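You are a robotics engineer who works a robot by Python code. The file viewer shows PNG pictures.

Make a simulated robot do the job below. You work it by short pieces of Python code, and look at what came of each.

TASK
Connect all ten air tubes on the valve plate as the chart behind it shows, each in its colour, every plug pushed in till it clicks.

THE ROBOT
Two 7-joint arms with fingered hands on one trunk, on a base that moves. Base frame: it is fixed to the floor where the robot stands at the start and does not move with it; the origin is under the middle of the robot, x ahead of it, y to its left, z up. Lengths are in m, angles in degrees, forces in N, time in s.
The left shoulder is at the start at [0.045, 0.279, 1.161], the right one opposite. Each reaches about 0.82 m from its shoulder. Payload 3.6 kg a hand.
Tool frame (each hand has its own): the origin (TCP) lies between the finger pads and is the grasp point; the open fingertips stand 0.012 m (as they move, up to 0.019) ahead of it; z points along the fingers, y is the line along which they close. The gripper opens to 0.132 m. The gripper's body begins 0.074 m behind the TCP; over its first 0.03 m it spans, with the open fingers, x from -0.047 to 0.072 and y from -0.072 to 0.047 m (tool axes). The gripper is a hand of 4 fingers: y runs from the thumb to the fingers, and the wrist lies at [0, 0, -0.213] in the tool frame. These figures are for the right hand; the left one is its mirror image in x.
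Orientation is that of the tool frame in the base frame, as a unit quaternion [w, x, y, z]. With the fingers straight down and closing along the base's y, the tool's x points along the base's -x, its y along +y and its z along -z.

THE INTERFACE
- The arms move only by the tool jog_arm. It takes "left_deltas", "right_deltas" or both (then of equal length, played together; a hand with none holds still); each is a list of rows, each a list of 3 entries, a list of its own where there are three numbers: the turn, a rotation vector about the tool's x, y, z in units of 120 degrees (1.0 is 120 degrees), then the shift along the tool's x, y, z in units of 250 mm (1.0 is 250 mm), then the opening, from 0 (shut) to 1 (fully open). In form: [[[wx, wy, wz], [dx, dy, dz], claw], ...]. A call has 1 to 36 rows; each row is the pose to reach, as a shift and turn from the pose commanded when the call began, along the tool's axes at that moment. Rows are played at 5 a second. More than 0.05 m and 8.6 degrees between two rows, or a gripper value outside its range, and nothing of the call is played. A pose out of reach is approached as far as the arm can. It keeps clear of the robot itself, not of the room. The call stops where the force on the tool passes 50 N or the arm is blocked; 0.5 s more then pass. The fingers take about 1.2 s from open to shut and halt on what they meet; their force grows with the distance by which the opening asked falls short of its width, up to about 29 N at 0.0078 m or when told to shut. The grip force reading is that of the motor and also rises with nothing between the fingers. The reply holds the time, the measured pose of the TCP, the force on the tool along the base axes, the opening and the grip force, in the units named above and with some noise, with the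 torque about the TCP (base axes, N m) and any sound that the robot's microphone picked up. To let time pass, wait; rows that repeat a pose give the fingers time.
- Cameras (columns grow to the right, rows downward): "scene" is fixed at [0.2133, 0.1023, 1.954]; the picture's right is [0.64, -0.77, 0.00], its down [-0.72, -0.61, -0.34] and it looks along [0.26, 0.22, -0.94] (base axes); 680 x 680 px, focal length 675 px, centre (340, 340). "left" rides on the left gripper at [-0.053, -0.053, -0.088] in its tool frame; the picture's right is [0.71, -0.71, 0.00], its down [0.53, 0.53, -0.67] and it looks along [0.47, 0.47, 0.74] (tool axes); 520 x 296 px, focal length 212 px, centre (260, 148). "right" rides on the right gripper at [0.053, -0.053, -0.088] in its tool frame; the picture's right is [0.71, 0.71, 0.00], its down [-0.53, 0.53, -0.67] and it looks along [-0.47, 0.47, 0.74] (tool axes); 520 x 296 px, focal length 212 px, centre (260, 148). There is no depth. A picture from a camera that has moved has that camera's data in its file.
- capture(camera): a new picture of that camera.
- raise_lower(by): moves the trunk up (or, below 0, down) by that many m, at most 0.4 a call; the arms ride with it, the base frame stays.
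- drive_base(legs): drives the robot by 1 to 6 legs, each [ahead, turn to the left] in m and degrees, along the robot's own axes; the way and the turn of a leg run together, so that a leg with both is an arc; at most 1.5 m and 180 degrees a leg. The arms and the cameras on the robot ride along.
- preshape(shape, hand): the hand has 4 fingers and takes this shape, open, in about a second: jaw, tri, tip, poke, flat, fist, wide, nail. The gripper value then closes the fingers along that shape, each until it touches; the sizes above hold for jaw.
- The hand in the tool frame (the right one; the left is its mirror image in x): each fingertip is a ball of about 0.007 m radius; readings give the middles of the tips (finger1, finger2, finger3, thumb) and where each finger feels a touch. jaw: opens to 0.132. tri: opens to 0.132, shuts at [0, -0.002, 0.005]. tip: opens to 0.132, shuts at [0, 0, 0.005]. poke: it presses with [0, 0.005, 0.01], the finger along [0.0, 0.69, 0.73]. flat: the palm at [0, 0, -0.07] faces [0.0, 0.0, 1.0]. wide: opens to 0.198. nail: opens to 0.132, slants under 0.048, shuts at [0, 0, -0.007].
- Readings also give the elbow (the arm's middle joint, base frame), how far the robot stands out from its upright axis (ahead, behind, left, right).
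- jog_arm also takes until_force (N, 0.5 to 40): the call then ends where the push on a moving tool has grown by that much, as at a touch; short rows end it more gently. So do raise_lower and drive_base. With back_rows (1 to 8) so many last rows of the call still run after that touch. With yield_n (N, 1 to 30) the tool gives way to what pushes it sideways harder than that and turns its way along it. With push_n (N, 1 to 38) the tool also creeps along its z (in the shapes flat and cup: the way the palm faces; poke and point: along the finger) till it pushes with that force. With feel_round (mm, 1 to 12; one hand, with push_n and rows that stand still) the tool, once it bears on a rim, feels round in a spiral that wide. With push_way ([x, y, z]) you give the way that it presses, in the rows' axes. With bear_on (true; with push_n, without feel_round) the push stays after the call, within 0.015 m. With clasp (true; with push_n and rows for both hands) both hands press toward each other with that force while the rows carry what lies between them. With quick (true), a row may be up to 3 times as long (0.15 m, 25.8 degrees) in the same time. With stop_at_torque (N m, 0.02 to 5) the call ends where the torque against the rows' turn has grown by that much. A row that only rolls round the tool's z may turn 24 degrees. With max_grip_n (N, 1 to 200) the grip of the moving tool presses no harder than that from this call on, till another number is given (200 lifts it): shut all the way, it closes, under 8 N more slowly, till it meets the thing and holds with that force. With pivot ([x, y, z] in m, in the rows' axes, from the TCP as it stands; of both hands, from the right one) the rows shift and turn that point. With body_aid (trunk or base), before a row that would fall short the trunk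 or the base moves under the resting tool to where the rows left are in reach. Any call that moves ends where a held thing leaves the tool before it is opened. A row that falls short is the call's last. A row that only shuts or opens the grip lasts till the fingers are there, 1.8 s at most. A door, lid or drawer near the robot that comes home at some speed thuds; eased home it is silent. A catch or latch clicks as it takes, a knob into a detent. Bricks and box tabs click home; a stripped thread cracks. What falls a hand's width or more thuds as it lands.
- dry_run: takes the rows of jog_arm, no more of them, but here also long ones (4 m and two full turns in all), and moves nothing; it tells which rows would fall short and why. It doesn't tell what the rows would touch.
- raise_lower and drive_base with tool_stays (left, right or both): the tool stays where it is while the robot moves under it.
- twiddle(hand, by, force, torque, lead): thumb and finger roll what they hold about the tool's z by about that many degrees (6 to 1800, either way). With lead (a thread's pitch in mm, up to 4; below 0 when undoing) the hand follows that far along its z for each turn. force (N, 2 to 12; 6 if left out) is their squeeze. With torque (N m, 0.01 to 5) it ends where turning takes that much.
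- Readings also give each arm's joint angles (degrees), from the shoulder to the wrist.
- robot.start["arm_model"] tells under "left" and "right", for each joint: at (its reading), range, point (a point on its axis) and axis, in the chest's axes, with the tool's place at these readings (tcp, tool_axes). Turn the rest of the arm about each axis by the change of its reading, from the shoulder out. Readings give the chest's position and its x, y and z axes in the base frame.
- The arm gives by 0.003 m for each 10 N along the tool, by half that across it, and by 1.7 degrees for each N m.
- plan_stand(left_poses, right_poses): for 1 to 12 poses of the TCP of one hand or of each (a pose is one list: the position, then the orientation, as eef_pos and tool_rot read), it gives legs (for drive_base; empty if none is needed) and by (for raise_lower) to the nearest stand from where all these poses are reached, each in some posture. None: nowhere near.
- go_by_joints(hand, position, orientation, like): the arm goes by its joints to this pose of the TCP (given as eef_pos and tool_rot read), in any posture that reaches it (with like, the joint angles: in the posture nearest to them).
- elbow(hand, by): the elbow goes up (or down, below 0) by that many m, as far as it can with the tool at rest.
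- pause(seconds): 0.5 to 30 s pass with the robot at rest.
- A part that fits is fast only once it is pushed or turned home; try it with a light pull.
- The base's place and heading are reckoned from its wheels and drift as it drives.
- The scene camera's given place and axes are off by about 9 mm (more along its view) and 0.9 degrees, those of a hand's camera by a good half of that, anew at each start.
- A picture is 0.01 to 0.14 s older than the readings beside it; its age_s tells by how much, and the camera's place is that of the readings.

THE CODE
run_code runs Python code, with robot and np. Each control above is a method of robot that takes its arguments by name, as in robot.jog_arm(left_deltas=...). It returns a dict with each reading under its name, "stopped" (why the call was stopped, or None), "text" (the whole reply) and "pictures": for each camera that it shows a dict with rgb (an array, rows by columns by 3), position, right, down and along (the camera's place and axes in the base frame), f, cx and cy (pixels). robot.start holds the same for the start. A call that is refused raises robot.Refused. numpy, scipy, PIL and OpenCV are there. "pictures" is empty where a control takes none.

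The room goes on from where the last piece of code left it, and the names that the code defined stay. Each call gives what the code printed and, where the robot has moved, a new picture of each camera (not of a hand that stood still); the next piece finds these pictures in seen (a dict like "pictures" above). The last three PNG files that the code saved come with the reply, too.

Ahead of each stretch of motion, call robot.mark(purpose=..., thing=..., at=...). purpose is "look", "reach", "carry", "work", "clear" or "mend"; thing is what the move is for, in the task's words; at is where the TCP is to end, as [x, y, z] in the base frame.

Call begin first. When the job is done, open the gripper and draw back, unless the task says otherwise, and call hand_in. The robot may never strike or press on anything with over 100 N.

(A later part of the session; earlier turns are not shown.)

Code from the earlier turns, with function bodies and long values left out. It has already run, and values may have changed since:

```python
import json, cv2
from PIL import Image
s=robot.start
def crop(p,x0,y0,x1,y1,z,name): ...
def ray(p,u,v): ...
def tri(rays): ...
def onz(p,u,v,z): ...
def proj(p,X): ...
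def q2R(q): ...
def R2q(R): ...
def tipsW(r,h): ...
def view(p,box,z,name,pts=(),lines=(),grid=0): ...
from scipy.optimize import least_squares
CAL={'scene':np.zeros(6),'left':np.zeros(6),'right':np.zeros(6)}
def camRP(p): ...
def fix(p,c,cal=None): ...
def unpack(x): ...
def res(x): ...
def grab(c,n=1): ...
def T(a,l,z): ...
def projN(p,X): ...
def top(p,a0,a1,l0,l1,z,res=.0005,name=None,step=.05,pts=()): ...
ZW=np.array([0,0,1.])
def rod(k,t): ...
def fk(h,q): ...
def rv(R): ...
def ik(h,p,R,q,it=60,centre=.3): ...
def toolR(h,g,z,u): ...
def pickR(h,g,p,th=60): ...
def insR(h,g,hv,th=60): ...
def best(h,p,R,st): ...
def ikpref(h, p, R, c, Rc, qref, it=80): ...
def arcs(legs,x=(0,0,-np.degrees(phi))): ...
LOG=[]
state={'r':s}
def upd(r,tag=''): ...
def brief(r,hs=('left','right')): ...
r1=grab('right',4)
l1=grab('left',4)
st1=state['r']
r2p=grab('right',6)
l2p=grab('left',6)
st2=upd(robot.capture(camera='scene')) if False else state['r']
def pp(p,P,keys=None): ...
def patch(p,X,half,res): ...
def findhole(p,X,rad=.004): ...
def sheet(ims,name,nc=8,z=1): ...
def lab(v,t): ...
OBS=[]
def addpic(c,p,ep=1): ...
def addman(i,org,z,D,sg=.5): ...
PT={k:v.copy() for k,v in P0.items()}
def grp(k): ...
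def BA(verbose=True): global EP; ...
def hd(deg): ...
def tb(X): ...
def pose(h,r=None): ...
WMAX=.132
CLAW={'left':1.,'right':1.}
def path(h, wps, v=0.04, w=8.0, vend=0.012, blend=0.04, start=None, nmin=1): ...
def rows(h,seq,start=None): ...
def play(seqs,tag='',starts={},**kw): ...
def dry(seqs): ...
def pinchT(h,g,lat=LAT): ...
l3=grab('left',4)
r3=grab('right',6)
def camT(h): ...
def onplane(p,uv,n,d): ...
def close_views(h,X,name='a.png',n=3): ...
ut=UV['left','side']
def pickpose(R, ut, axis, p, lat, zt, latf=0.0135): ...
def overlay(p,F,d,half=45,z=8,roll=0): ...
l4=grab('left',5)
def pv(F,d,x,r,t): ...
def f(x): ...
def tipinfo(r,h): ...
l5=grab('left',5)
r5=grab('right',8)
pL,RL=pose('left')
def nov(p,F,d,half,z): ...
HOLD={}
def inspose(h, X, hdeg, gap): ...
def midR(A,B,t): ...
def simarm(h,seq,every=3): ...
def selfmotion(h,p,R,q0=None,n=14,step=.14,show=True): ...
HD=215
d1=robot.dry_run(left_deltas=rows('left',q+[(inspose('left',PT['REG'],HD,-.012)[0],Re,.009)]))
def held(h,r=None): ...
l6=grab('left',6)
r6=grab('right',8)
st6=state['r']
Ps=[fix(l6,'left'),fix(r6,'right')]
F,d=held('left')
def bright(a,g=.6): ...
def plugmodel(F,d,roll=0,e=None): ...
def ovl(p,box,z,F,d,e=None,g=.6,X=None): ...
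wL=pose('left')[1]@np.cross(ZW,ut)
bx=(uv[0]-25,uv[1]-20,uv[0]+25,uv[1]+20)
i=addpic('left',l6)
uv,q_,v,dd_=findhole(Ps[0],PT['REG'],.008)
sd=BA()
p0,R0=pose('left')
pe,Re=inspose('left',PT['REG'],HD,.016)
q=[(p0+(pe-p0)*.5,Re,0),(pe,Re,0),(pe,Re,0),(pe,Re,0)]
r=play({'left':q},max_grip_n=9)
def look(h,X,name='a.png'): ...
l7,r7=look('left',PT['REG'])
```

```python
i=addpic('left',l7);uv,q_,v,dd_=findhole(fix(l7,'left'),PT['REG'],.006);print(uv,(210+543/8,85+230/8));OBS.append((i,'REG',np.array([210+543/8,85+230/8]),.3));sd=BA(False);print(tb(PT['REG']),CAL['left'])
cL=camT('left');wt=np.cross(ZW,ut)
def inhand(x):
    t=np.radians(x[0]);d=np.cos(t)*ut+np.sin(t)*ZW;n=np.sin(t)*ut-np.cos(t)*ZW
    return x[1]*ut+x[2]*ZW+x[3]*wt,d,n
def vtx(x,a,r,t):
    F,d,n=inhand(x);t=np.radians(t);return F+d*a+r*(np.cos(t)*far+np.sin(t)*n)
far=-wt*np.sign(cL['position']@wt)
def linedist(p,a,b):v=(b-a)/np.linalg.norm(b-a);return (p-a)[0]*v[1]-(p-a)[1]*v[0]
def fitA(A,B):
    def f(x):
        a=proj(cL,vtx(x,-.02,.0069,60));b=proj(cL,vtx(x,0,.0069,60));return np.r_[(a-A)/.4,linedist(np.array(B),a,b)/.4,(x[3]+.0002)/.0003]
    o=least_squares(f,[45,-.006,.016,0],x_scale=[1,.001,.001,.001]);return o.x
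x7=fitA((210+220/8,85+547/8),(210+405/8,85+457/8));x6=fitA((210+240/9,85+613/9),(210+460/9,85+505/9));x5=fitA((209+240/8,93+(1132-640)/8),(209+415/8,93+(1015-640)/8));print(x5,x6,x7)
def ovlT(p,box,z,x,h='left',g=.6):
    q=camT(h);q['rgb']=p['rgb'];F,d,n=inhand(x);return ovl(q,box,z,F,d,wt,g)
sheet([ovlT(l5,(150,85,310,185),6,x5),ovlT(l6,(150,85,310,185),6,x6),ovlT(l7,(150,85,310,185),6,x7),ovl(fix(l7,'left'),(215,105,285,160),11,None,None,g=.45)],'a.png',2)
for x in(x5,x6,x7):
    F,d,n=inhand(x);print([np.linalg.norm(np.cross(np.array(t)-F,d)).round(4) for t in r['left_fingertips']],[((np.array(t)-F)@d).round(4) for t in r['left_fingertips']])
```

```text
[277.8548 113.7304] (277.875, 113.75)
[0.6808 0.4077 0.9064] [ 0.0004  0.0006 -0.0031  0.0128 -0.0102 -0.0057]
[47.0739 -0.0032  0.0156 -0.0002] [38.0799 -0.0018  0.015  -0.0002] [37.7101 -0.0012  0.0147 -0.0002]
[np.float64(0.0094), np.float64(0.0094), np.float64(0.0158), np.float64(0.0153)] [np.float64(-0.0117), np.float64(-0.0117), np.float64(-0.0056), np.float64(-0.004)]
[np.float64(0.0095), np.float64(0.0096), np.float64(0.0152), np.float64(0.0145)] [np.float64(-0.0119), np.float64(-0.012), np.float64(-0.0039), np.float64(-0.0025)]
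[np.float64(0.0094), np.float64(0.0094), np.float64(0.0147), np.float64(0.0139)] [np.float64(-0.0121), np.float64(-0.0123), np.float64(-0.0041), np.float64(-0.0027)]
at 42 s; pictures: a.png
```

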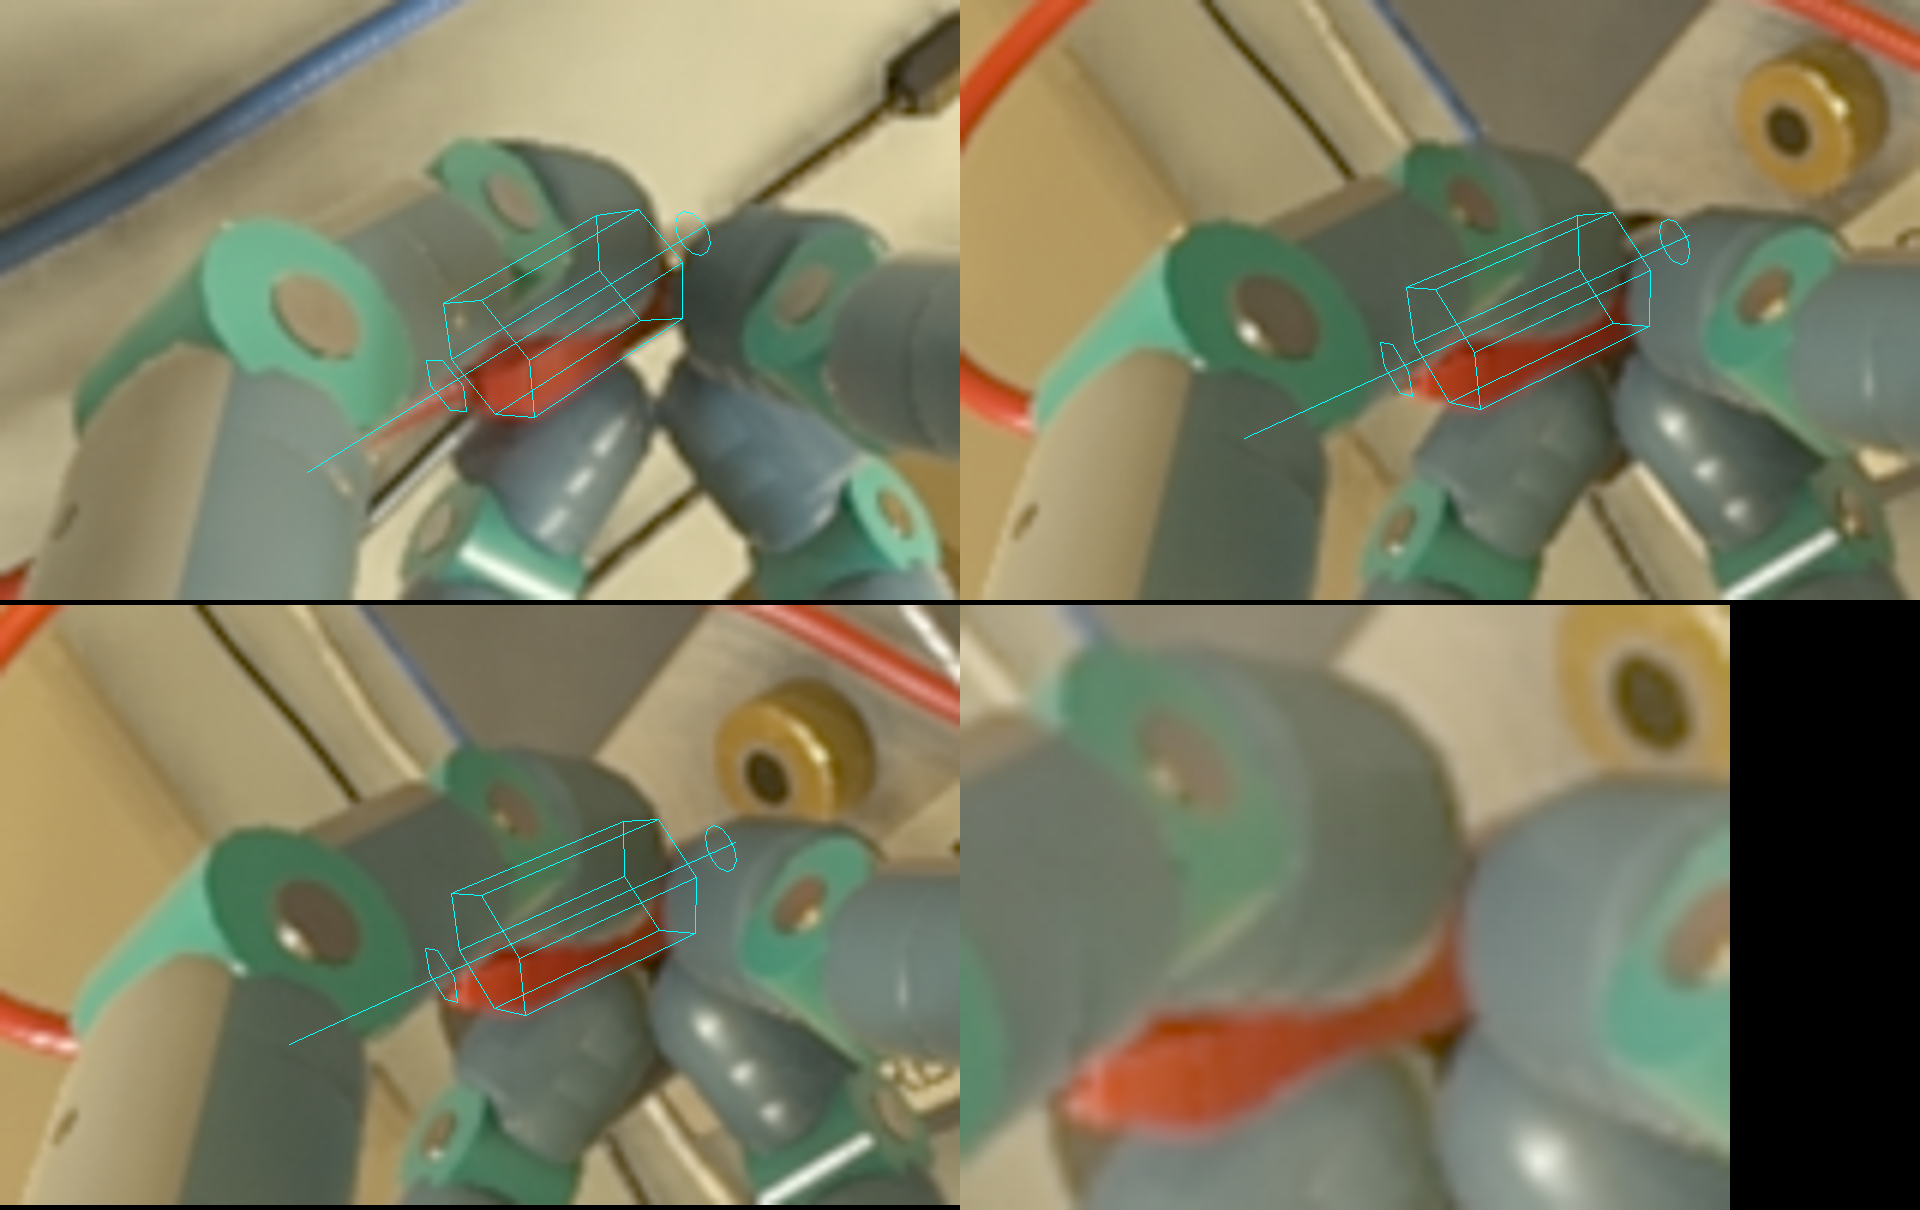

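```python
F,d,n=inhand(x7);HOLD['left'].update(F=F,d=d)
robot.mark(purpose='work',thing='red tube plug into regulator 6 bar',at=[float(x) for x in inspose('left',PT['REG'],HD,-.01)[0]])
def gapnow(h,X):
    F,d=held(h);v=tb(F+d*.010-X);print('pin tip - hole (mm)',(v*1000).round(1),'tilt',np.degrees(np.arccos(-d[2])).round(1),'face height',round((F[2]-X[2])*1000,1));return v
p0,R0=pose('left');pe,Re=inspose('left',PT['REG'],HD,.005)
q=path('left',[(pe,Re,0)],v=.02,w=5,nmin=3);r=play({'left':q});gapnow('left',PT['REG']);brief(r,['left'])
q=[inspose('left',PT['REG'],HD,g)+(0,) for g in(.003,.001,-.001,-.003,-.005)]
r=play({'left':q},until_force=3);gapnow('left',PT['REG']);brief(r,['left']);tipinfo(r,'left')
l8,r8=look('left',PT['REG'])
```

```text
> left_touch: [[-0.0107, 0.0048, 0.0103], [-0.0038, 0.0116, 0.0094], -, -]
  > left joints allow a turn about the tool's z of: [200.0, -180.0]
pin tip - hole (mm) [ 1.3 -2.1  4.9] tilt 0.8 face height 14.9
t 43.0 stopped None
left tcp [0.6717 0.3989 0.9295] F [-0.2939  0.4045  0.3   ] w 0.012 g 9.3 q [61.1, 50.7, -93.4, 115.2, -162.8, 95.4, -8.1] elb [0.475 0.557 1.191]
  > left_touch: [[-0.0119, 0.0041, 0.0096], [-0.0048, 0.0121, 0.0088], -, -]
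  > left joints allow a turn about the tool's z of: [200.0, -180.0]
  > stopped in row 5 (left hand): the force on the tool changed by as much as was asked; the commanded pose now lies on the row's line, as far along as the tool got
pin tip - hole (mm) [1.1 1.6 0.8] tilt 0.6 face height 10.8
t 44.5 stopped stopped in row 5 (left hand): the force on the tool changed by as much as was asked; the commanded pose now lies on the row's line, as far along as the tool got
left tcp [0.6715 0.4021 0.9252] F [0.1185 1.7424 2.1   ] w 0.0121 g 9.1 q [64.3, 49.4, -99.1, 113.8, -161.8, 94.5, -4.5] elb [0.492 0.551 1.204]
  tips [[-0.0127, -0.0001, 0.0049], [-0.0004, 0.0131, 0.0055], [0.0055, -0.0005, 0.001], [-0.0006, -0.0071, 0.0029]] touch [[-0.0119, 0.0041, 0.0096], [-0.0048, 0.0121, 0.0088], None, None] tq [ 0.0198 -0.0375  0.01  ] meanF None
[[0.6844, 0.4001, 0.9293], [0.6747, 0.4153, 0.9295], [0.668, 0.404, 0.9212], [0.6743, 0.3975, 0.9197]]
box [183, 104, 233, 144]
at 47 s; pictures: scene, left, a.png
```

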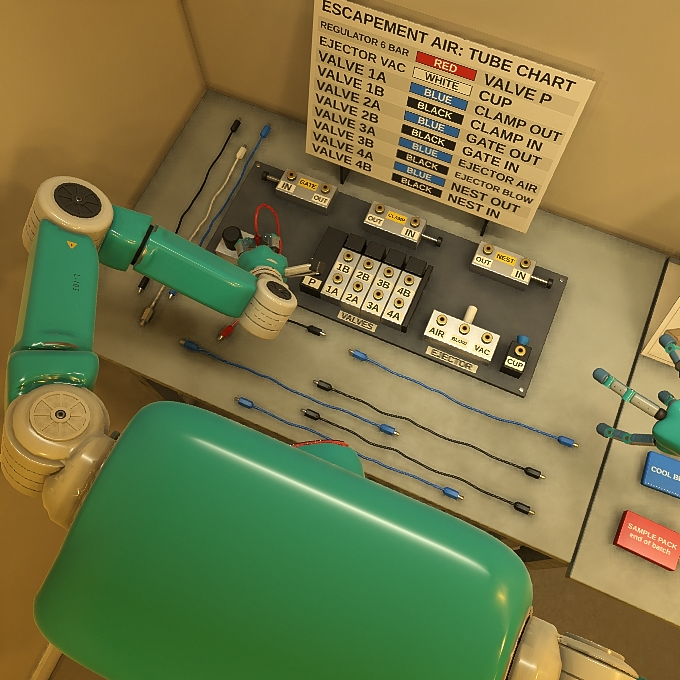

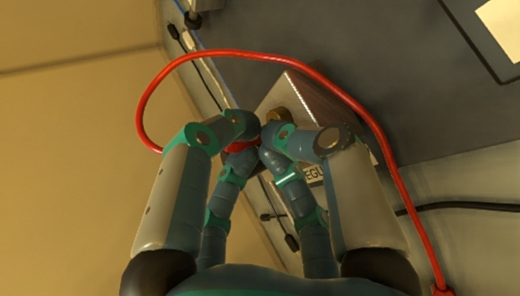

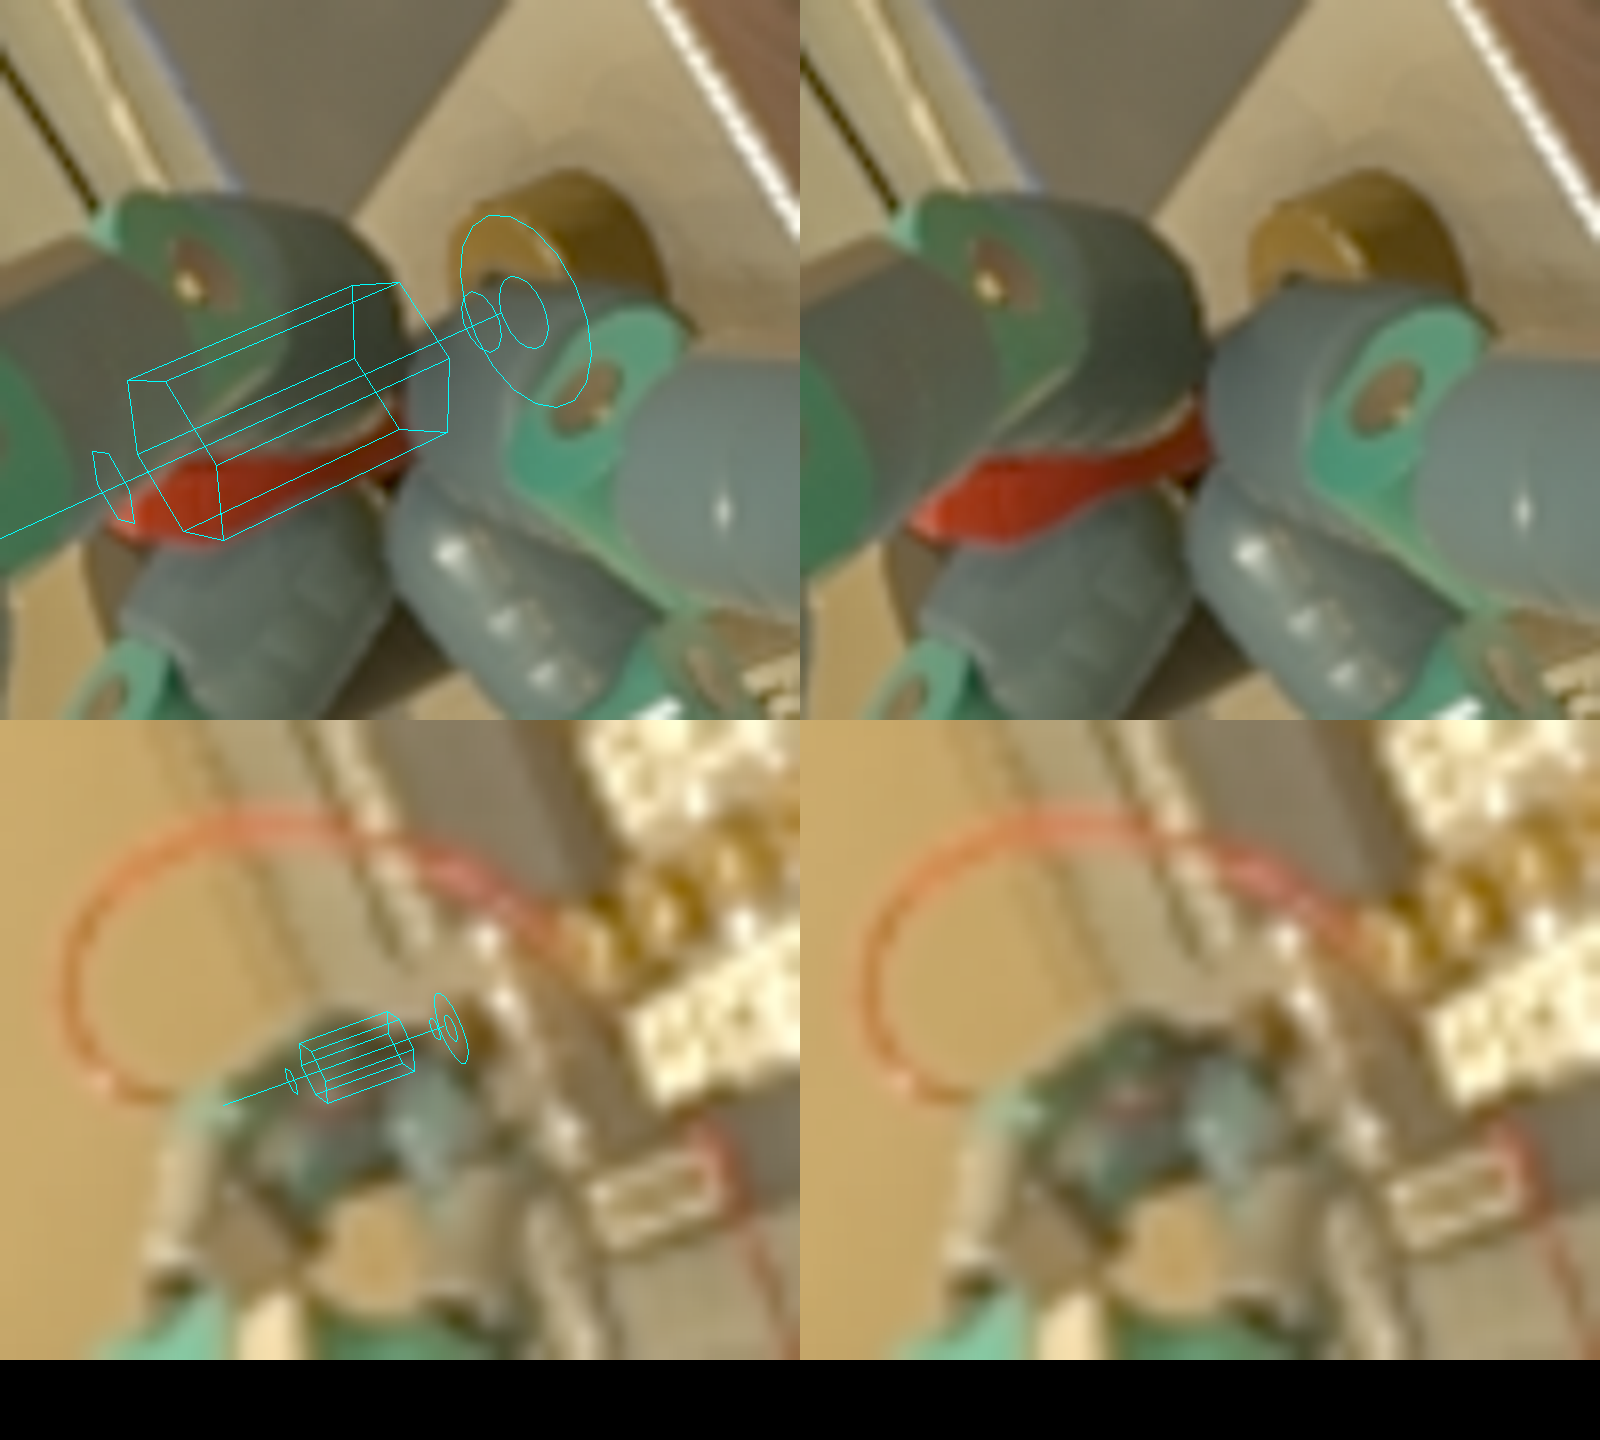

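```python
NOM={}
for h in('left','right'):
    p0,R0=pose(h,s);Rc,oc=camRP(s['pictures'][h]);NOM[h]=(R0.T@(oc-p0),R0.T@Rc);print(h,NOM[h][0],NOM[h][1].T)
def posecam(h,p=None):
    Rc,oc=camRP(p or robot.capture(camera=h)['pictures'][h]);R=Rc@NOM[h][1].T;return oc-R@NOM[h][0],R
for nm,p,rr in[('l3',l3,LOG[4][1]),('l5',l5,None),('l6',l6,st6),('l8',l8,state['r'])]:
    pc,Rc=posecam('left',p)
    if rr:print(nm,(tb(pc-pose('left',rr)[0])*1000).round(1),np.degrees(rv(Rc@pose('left',rr)[1].T)).round(2))
for i in range(3):print(tb(posecam('left')[0]))
print(tb(posecam('left',seen['left'])[0]))
r=upd(robot.pause(seconds=.5));brief(r,['left']);tipinfo(r,'left');gapnow('left',PT['REG'])
```

```text
left [-0.0529 -0.0527 -0.0857] [[ 0.7078 -0.7064 -0.0011]
 [ 0.5248  0.5269 -0.6686]
 [ 0.4729  0.4727  0.7436]]
right [ 0.0539 -0.0523 -0.0872] [[ 0.7068  0.7074  0.0016]
 [-0.5265  0.5275 -0.6667]
 [-0.4725  0.4704  0.7453]]
l3 [0.7 2.2 2.2] [-0.02  0.1  -0.02]
l6 [-0.7 -1.9 -0.6] [ 0.01 -0.11  0.02]
l8 [-0.5 -1.1  0.9] [-0.09 -0.15 -0.07]
[0.671  0.4011 0.9261]
[0.671  0.4011 0.9261]
[0.671  0.4011 0.9261]
[0.671  0.4011 0.9261]
t 50.1 stopped None
left tcp [0.6717 0.4024 0.9252] F [ 0.36   -0.5295  2.9   ] w 0.0121 g 8.8 q [64.3, 49.4, -99.0, 113.8, -161.7, 94.5, -4.5] elb [0.492 0.551 1.204]
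  tips [[-0.0127, -0.0001, 0.0049], [-0.0004, 0.0131, 0.0055], [0.0055, -0.0005, 0.001], [-0.0006, -0.0071, 0.0029]] touch [[-0.0104, 0.0049, 0.01], [-0.0046, 0.0119, 0.009], None, None] tq [ 0.0096 -0.0029  0.    ] meanF [-0.3227  0.1413  2.5   ]
[[0.6846, 0.4003, 0.9293], [0.6749, 0.4156, 0.9295], [0.6682, 0.4043, 0.9212], [0.6745, 0.3977, 0.9197]]
pin tip - hole (mm) [1.3 1.8 0.8] tilt 0.6 face height 10.8
at 50 s; pictures: scene
```

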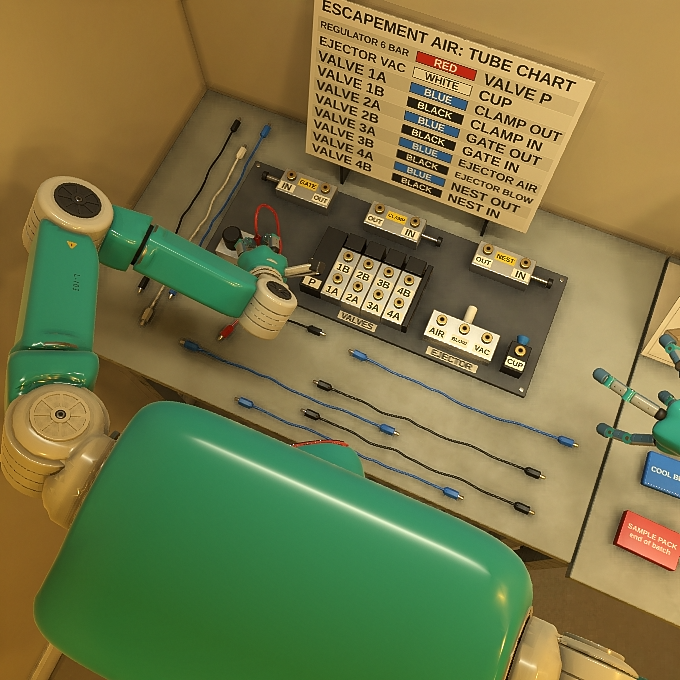

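```python
def att(t): return min([x[1] for x in LOG],key=lambda r:abs(r['time_s']-t))
LS=[('s',s['pictures']['left'],s),('l1',l1,st1),('l2',l2p,st2),('l3',l3,att(19.2)),('l4',l4,att(28.4)),('l5',l5,att(33.7)),('l6',l6,st6),('l7',l7,att(39.2)),('l8',l8,att(50.1))]
for nm,p,rr in LS:
    p0,R0=pose('left',rr);Rc,oc=camRP(p);e=R0.T@(oc-p0)-[-.053,-.053,-.088];print(nm,'tool',(e*1000).round(1),'world',(tb(R0@e)*1000).round(1),np.degrees(rv(NOM['left'][1]@Rc.T@R0)).round(2))
for nm,p,rr in [('s',s['pictures']['right'],s),('r1',r1,st1),('r2',r2p,st2),('r3',r3,att(19.2)),('r5',r5,att(33.7)),('r8',r8,att(50.1))]:
    p0,R0=pose('right',rr);Rc,oc=camRP(p);e=R0.T@(oc-p0)-[.053,-.053,-.088];print(nm,'tool',(e*1000).round(1),'world',(tb(R0@e)*1000).round(1),tb(p0),tb(oc))
print(np.array([tb(x[1]['right_eef_pos']) for x in LOG[3:]]))
```

```text
s tool [0.1 0.3 2.3] world [-0.   0.3 -2.3] [-0.  0.  0.]
l1 tool [-0.4 -0.3 -0.1] world [ 0.5 -0.1  0. ] [-0.13  0.15 -0.  ]
l2 tool [-1.3 -0.3  0.8] world [ 1.1 -0.2 -1. ] [-0.09  0.03  0.05]
l3 tool [-0.  -0.8 -0.6] world [0.6 0.3 0.8] [ 0.06 -0.04  0.08]
l4 tool [-0.8 -0.   2.1] world [ 0.6 -1.3 -1.8] [-0.05  0.1   0.04]
l5 tool [-1.9 -0.3  0.2] world [ 1.6  0.4 -1. ] [ 0.03 -0.04  0.05]
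l6 tool [ 0.5 -1.7  1.5] world [ 0.4 -0.8 -2.2] [0.02 0.09 0.07]
l7 tool [-1.8 -0.7  0.7] world [ 1.9 -0.9  0.1] [0.02 0.07 0.19]
l8 tool [-0.2 -0.   0.5] world [ 0.5  0.1 -0.2] [-0.1   0.13  0.09]
s tool [0.9 0.7 0.8] world [-0.7  0.9 -0.8] [ 0.3503 -0.0582  1.1699] [ 0.2834 -0.0923  1.2571]
r1 tool [-0.1  1.3  2.2] world [ 0.6  1.6 -1.9] [ 0.3109 -0.4215  1.0691] [ 0.2915 -0.5219  1.1177]
r2 tool [ 1.1  0.4 -1.1] world [-0.6 -1.5 -0.2] [ 0.6234 -0.2118  1.0681] [ 0.6338 -0.3167  1.1183]
r3 tool [-0.5 -0.9  0.4] world [0.8 0.4 0.6] [ 0.6216 -0.2138  1.0678] [ 0.6333 -0.3169  1.1186]
r5 tool [-0.8 -0.4  0.8] world [0.5 1.  0.3] [ 0.6216 -0.2132  1.067 ] [ 0.633  -0.3158  1.1175]
r8 tool [-0.7 -0.4  0.8] world [0.5 1.  0.2] [ 0.6213 -0.2133  1.0671] [ 0.6328 -0.3158  1.1175]
[[ 0.6234 -0.2118  1.0681]
 [ 0.6216 -0.2138  1.0678]
 [ 0.6217 -0.2139  1.0677]
 [ 0.6214 -0.2138  1.0679]
 [ 0.6216 -0.2139  1.0678]
 [ 0.6213 -0.214   1.0678]
 [ 0.6217 -0.2137  1.0673]
 [ 0.6216 -0.2137  1.0673]
 [ 0.6217 -0.2137  1.0673]
 [ 0.6217 -0.2137  1.0673]
 [ 0.6218 -0.2136  1.0673]
 [ 0.6216 -0.2132  1.067 ]
 [ 0.6216 -0.2131  1.067 ]
 [ 0.6216 -0.2131  1.067 ]
 [ 0.6214 -0.213   1.0672]
 [ 0.6212 -0.2134  1.0667]
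 [ 0.6213 -0.2133  1.0671]]
at 50 s; pictures: none, as the robot has not moved
```

```python
l8=grab('left',12)
def chan(p,box,z,name=None):
    x0,y0,x1,y1=box;a=np.asarray(p['rgb'],np.float32)[y0:y1,x0:x1];a=cv2.resize(a,None,fx=z,fy=z,interpolation=cv2.INTER_CUBIC)
    g=(a.sum(2)-20)/(np.percentile(a.sum(2),60)-20);return (255*(a.clip(0,255)/255)**.6*1.25).clip(0,255).astype(np.uint8),a
a,raw=chan(l8,(215,100,300,165),20);Image.fromarray(a).save('a.png')
red=raw[...,0]-raw[...,1];Image.fromarray(np.hstack([((raw[...,0]-30)*3).clip(0,255).astype(np.uint8)[600:1300,100:1100]])).save('b.png')
```

```text
at 55 s; pictures: a.png, b.png
```

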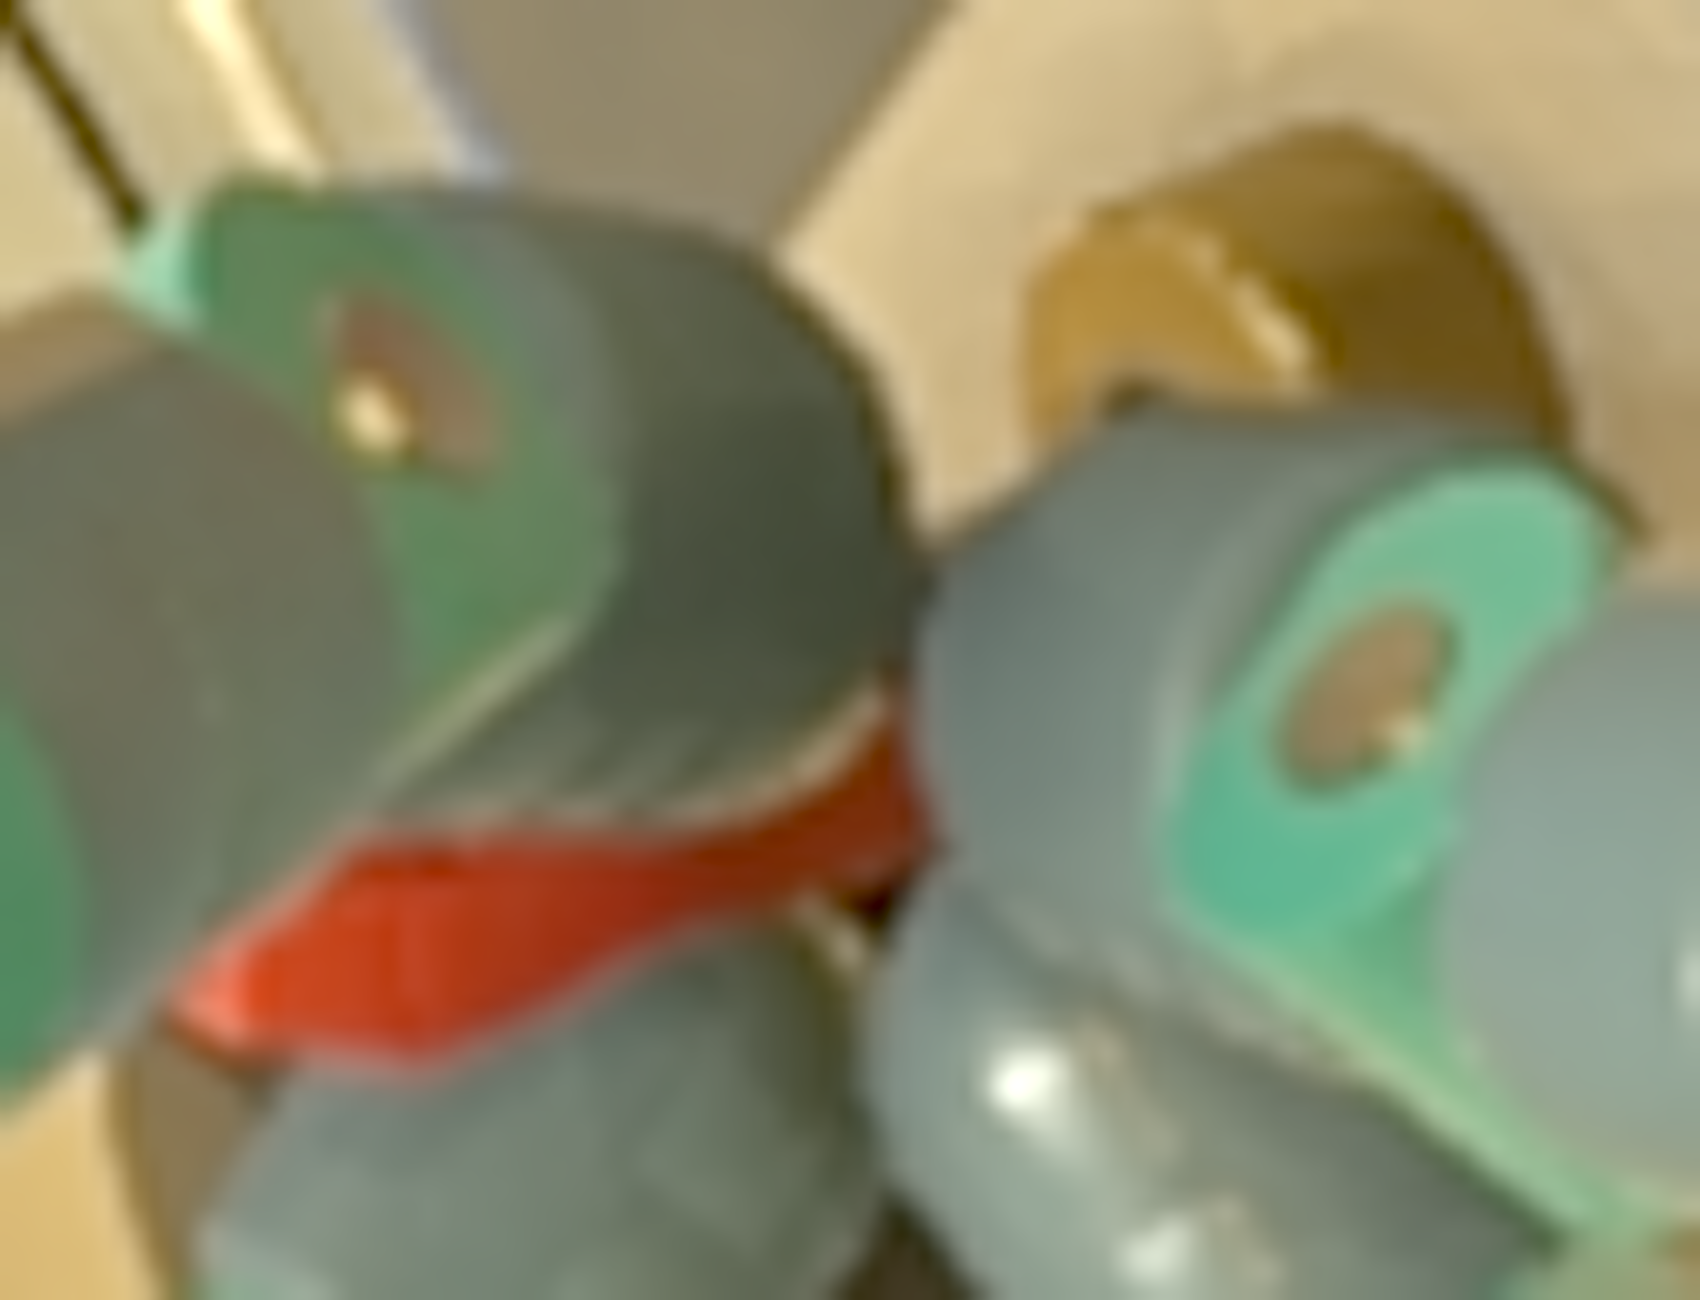

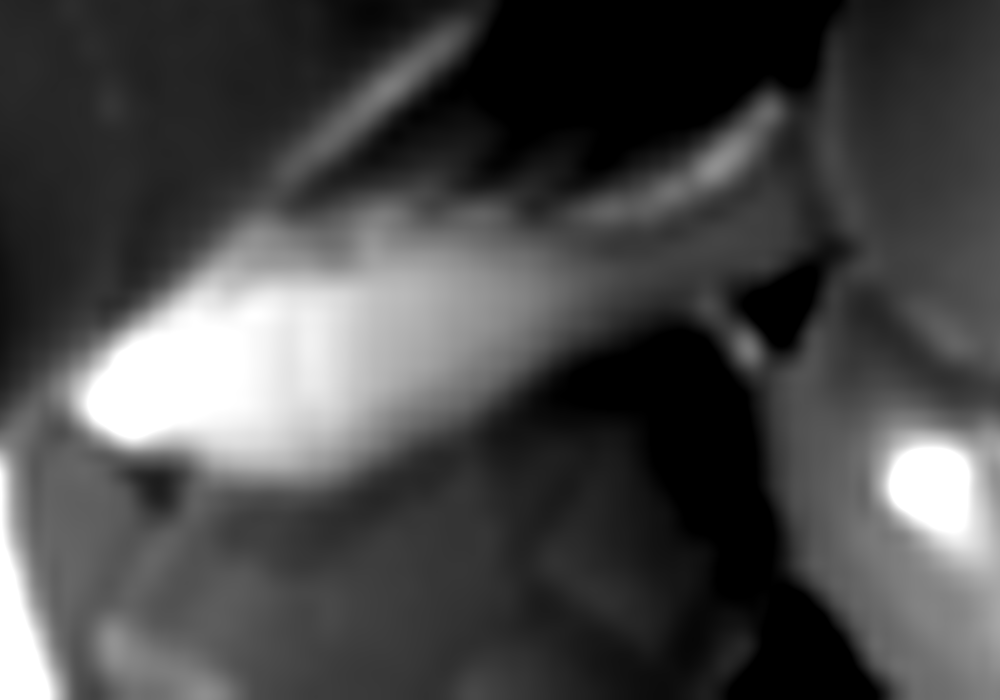

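```python
g=lambda u,v:np.array([215+u/20,100+v/20])
def vtx(x,a,r,t):
    F,d,n=inhand(x);t=np.radians(t+(x[4] if len(x)>4 else 0));return F+d*a+r*(np.cos(t)*far+np.sin(t)*n)
def f(x):
    a=proj(cL,vtx(x,-.02,.0069,60));b=proj(cL,vtx(x,0,.0069,60))
    return np.r_[(a-g(415,1082))/.3,(proj(cL,vtx(x,-.02,.0069,120))-g(400,885))/.6,[linedist(g(*q),a,b)/.25 for q in[(500,1043),(850,888),(920,853)]],(x[3]+.0002)/.0003,x[4]/10]
o=least_squares(f,[38,-.001,.0147,0,0],x_scale=[1,.001,.001,.001,1]);x8=o.x;print(x8,o.fun.round(1),np.sqrt(np.diag(np.linalg.inv(o.jac.T@o.jac))))
F,d,n=inhand(x8);p0,R0=pose('left');zt=R0.T@ZW
tip=F+d*.010
# socket in the plane of the pin's tip
def ring(c,r,dz=0):
    e1=np.cross(zt,wt);e1/=np.linalg.norm(e1);e2=np.cross(zt,e1);t=np.linspace(0,2*np.pi,200)[:,None];return projN(cL,c+zt*dz+r*(np.cos(t)*e1+np.sin(t)*e2))[0]
e1=np.cross(zt,wt);e1/=np.linalg.norm(e1);e1*=np.sign(e1@n);e2=np.cross(zt,e1);e2*=np.sign(e2@far)
def f2(y):
    c=tip+e1*y[0]+e2*y[1];dist=lambda R,q:np.linalg.norm(R-g(*q),axis=1).min()
    return np.r_[[dist(ring(c,.0082),q) for q in[(1025,350),(1030,290),(1075,232),(1035,440)]],[dist(ring(c,.0032),q)*1.5 for q in[(1140,380),(1105,412),(1185,392)]]]
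o2=least_squares(f2,[0,-.001],x_scale=.001,diff_step=.05);print('hole - tip: towards hand, far',o2.x*1000,o2.fun.round(2))
c=tip+e1*o2.x[0]+e2*o2.x[1];q=dict(cL);q['rgb']=bright(l8['rgb'])
view(q,(215,100,300,165),16,'a.png',lines=[ring(c,.0082),ring(c,.0032),ring(c,.0088,-.0075)]+[projN(cL,np.array(l))[0] for l in plugmodel(F,d,np.radians(x8[4]),far)]);print(tb(R0@e1),tb(R0@e2))
```

```text
[35.4163 -0.0014  0.0137 -0.0002  0.3687] [ 0.2 -0.2 -0.4  0.4  0.1 -0.4  0.3 -0.   0. ] [0.8236 0.0002 0.0004 0.0003 3.4505]
hole - tip: towards hand, far [ 1.1702 -2.0041] [0.54 0.25 0.2  0.61 0.05 0.75 0.09]
[-0.8167 -0.5771 -0.    ] [-0.5771  0.8167 -0.    ]
at 55 s; pictures: a.png
```

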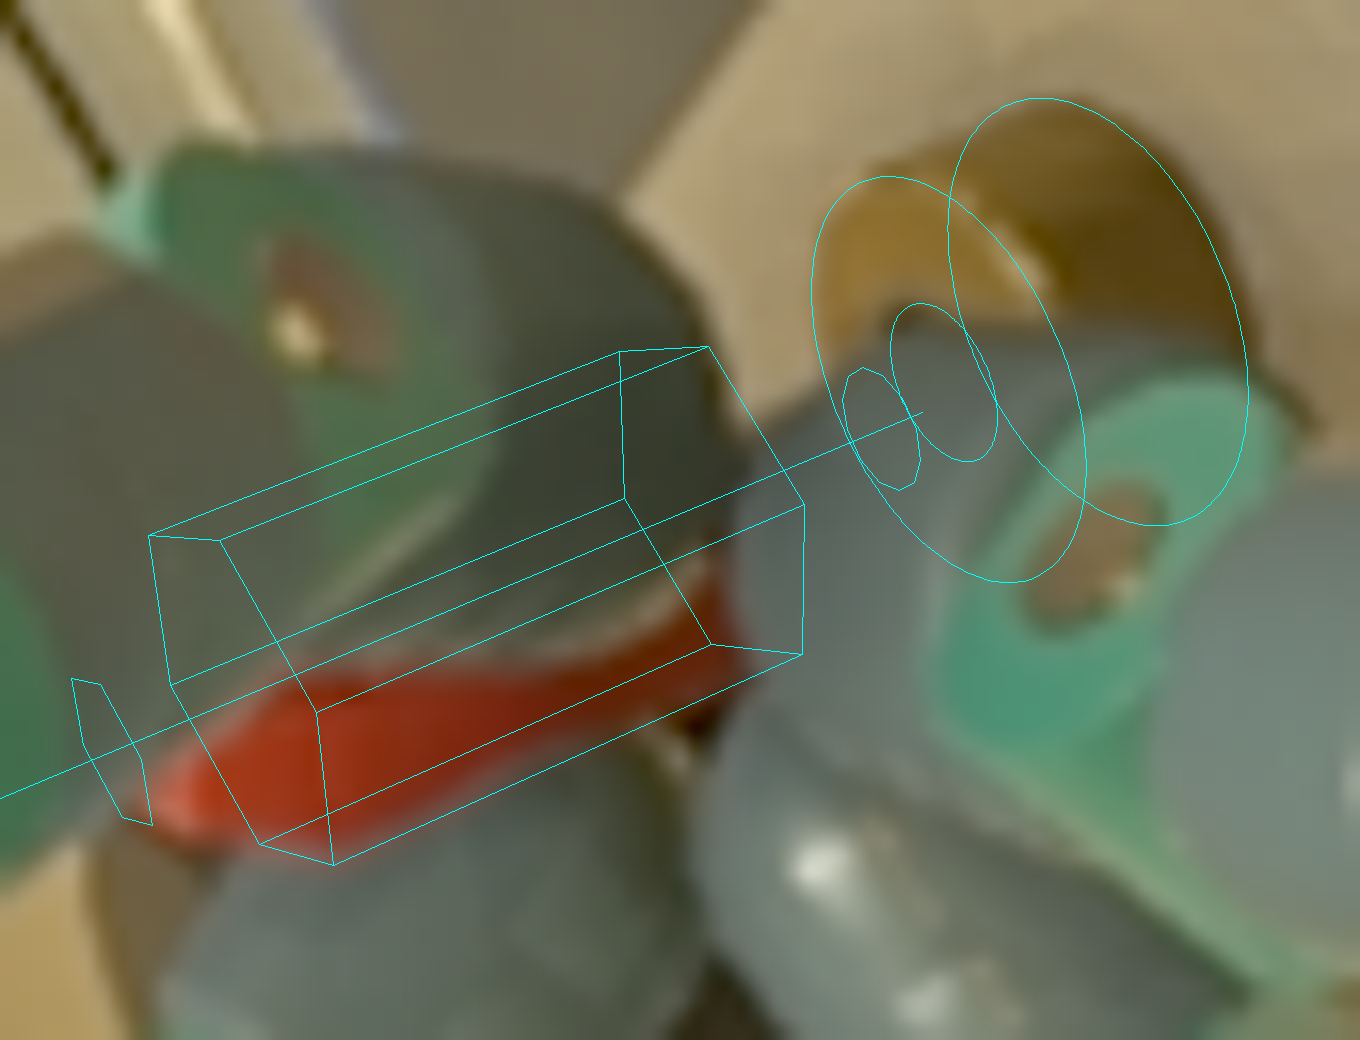

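```python
F,d,n=inhand(x8);HOLD['left'].update(F=F,d=d)
def rel(h,dl,wd=None,R=None,**kw):
    p0,R0=pose(h);wd=CLAW[h]*WMAX if wd is None else wd
    return play({h:[(p0+T(*x)*.001,R0 if R is None else R,wd) for x in dl]},**kw)
r=rel('left',[(0,0,2),(-.3,-2.1,2)])
r=rel('left',[(0,0,-z) for z in(2,4,6,8)],until_force=3.5);gapnow('left',PT['REG']);brief(r,['left']);tipinfo(r,'left')
l9,r9=look('left',PT['REG'])
```

```text
> left_touch: [[-0.0111, 0.0042, 0.0101], [-0.0045, 0.0115, 0.0094], -, -]
  > left joints allow a turn about the tool's z of: [200.0, -180.0]
  > left_touch: [[-0.011, 0.0036, 0.0094], [-0.0036, 0.0114, 0.0096], -, -]
  > left joints allow a turn about the tool's z of: [200.0, -180.0]
  > stopped in row 3 (left hand): the force on the tool changed by as much as was asked; the commanded pose now lies on the row's line, as far along as the tool got
pin tip - hole (mm) [-2.3 -1.9  1.3] tilt 1.9 face height 11.3
t 58.8 stopped stopped in row 3 (left hand): the force on the tool changed by as much as was asked; the commanded pose now lies on the row's line, as far along as the tool got
left tcp [0.669  0.3994 0.9249] F [ 0.0072 -0.3161  3.1   ] w 0.0119 g 8.8 q [67.0, 48.4, -102.5, 113.8, -160.0, 94.0, -1.7] elb [0.497 0.543 1.213]
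  tips [[-0.0127, -0.0001, 0.0049], [-0.0004, 0.0131, 0.0055], [0.0055, -0.0005, 0.001], [-0.0006, -0.0071, 0.0029]] touch [[-0.011, 0.0036, 0.0094], [-0.0036, 0.0114, 0.0096], None, None] tq [ 0.0206 -0.0691  0.04  ] meanF None
[[0.6818, 0.3973, 0.929], [0.6722, 0.4125, 0.9292], [0.6655, 0.4013, 0.9209], [0.6717, 0.3946, 0.9195]]
box [183, 104, 233, 144]
at 61 s; pictures: scene, left, a.png
```

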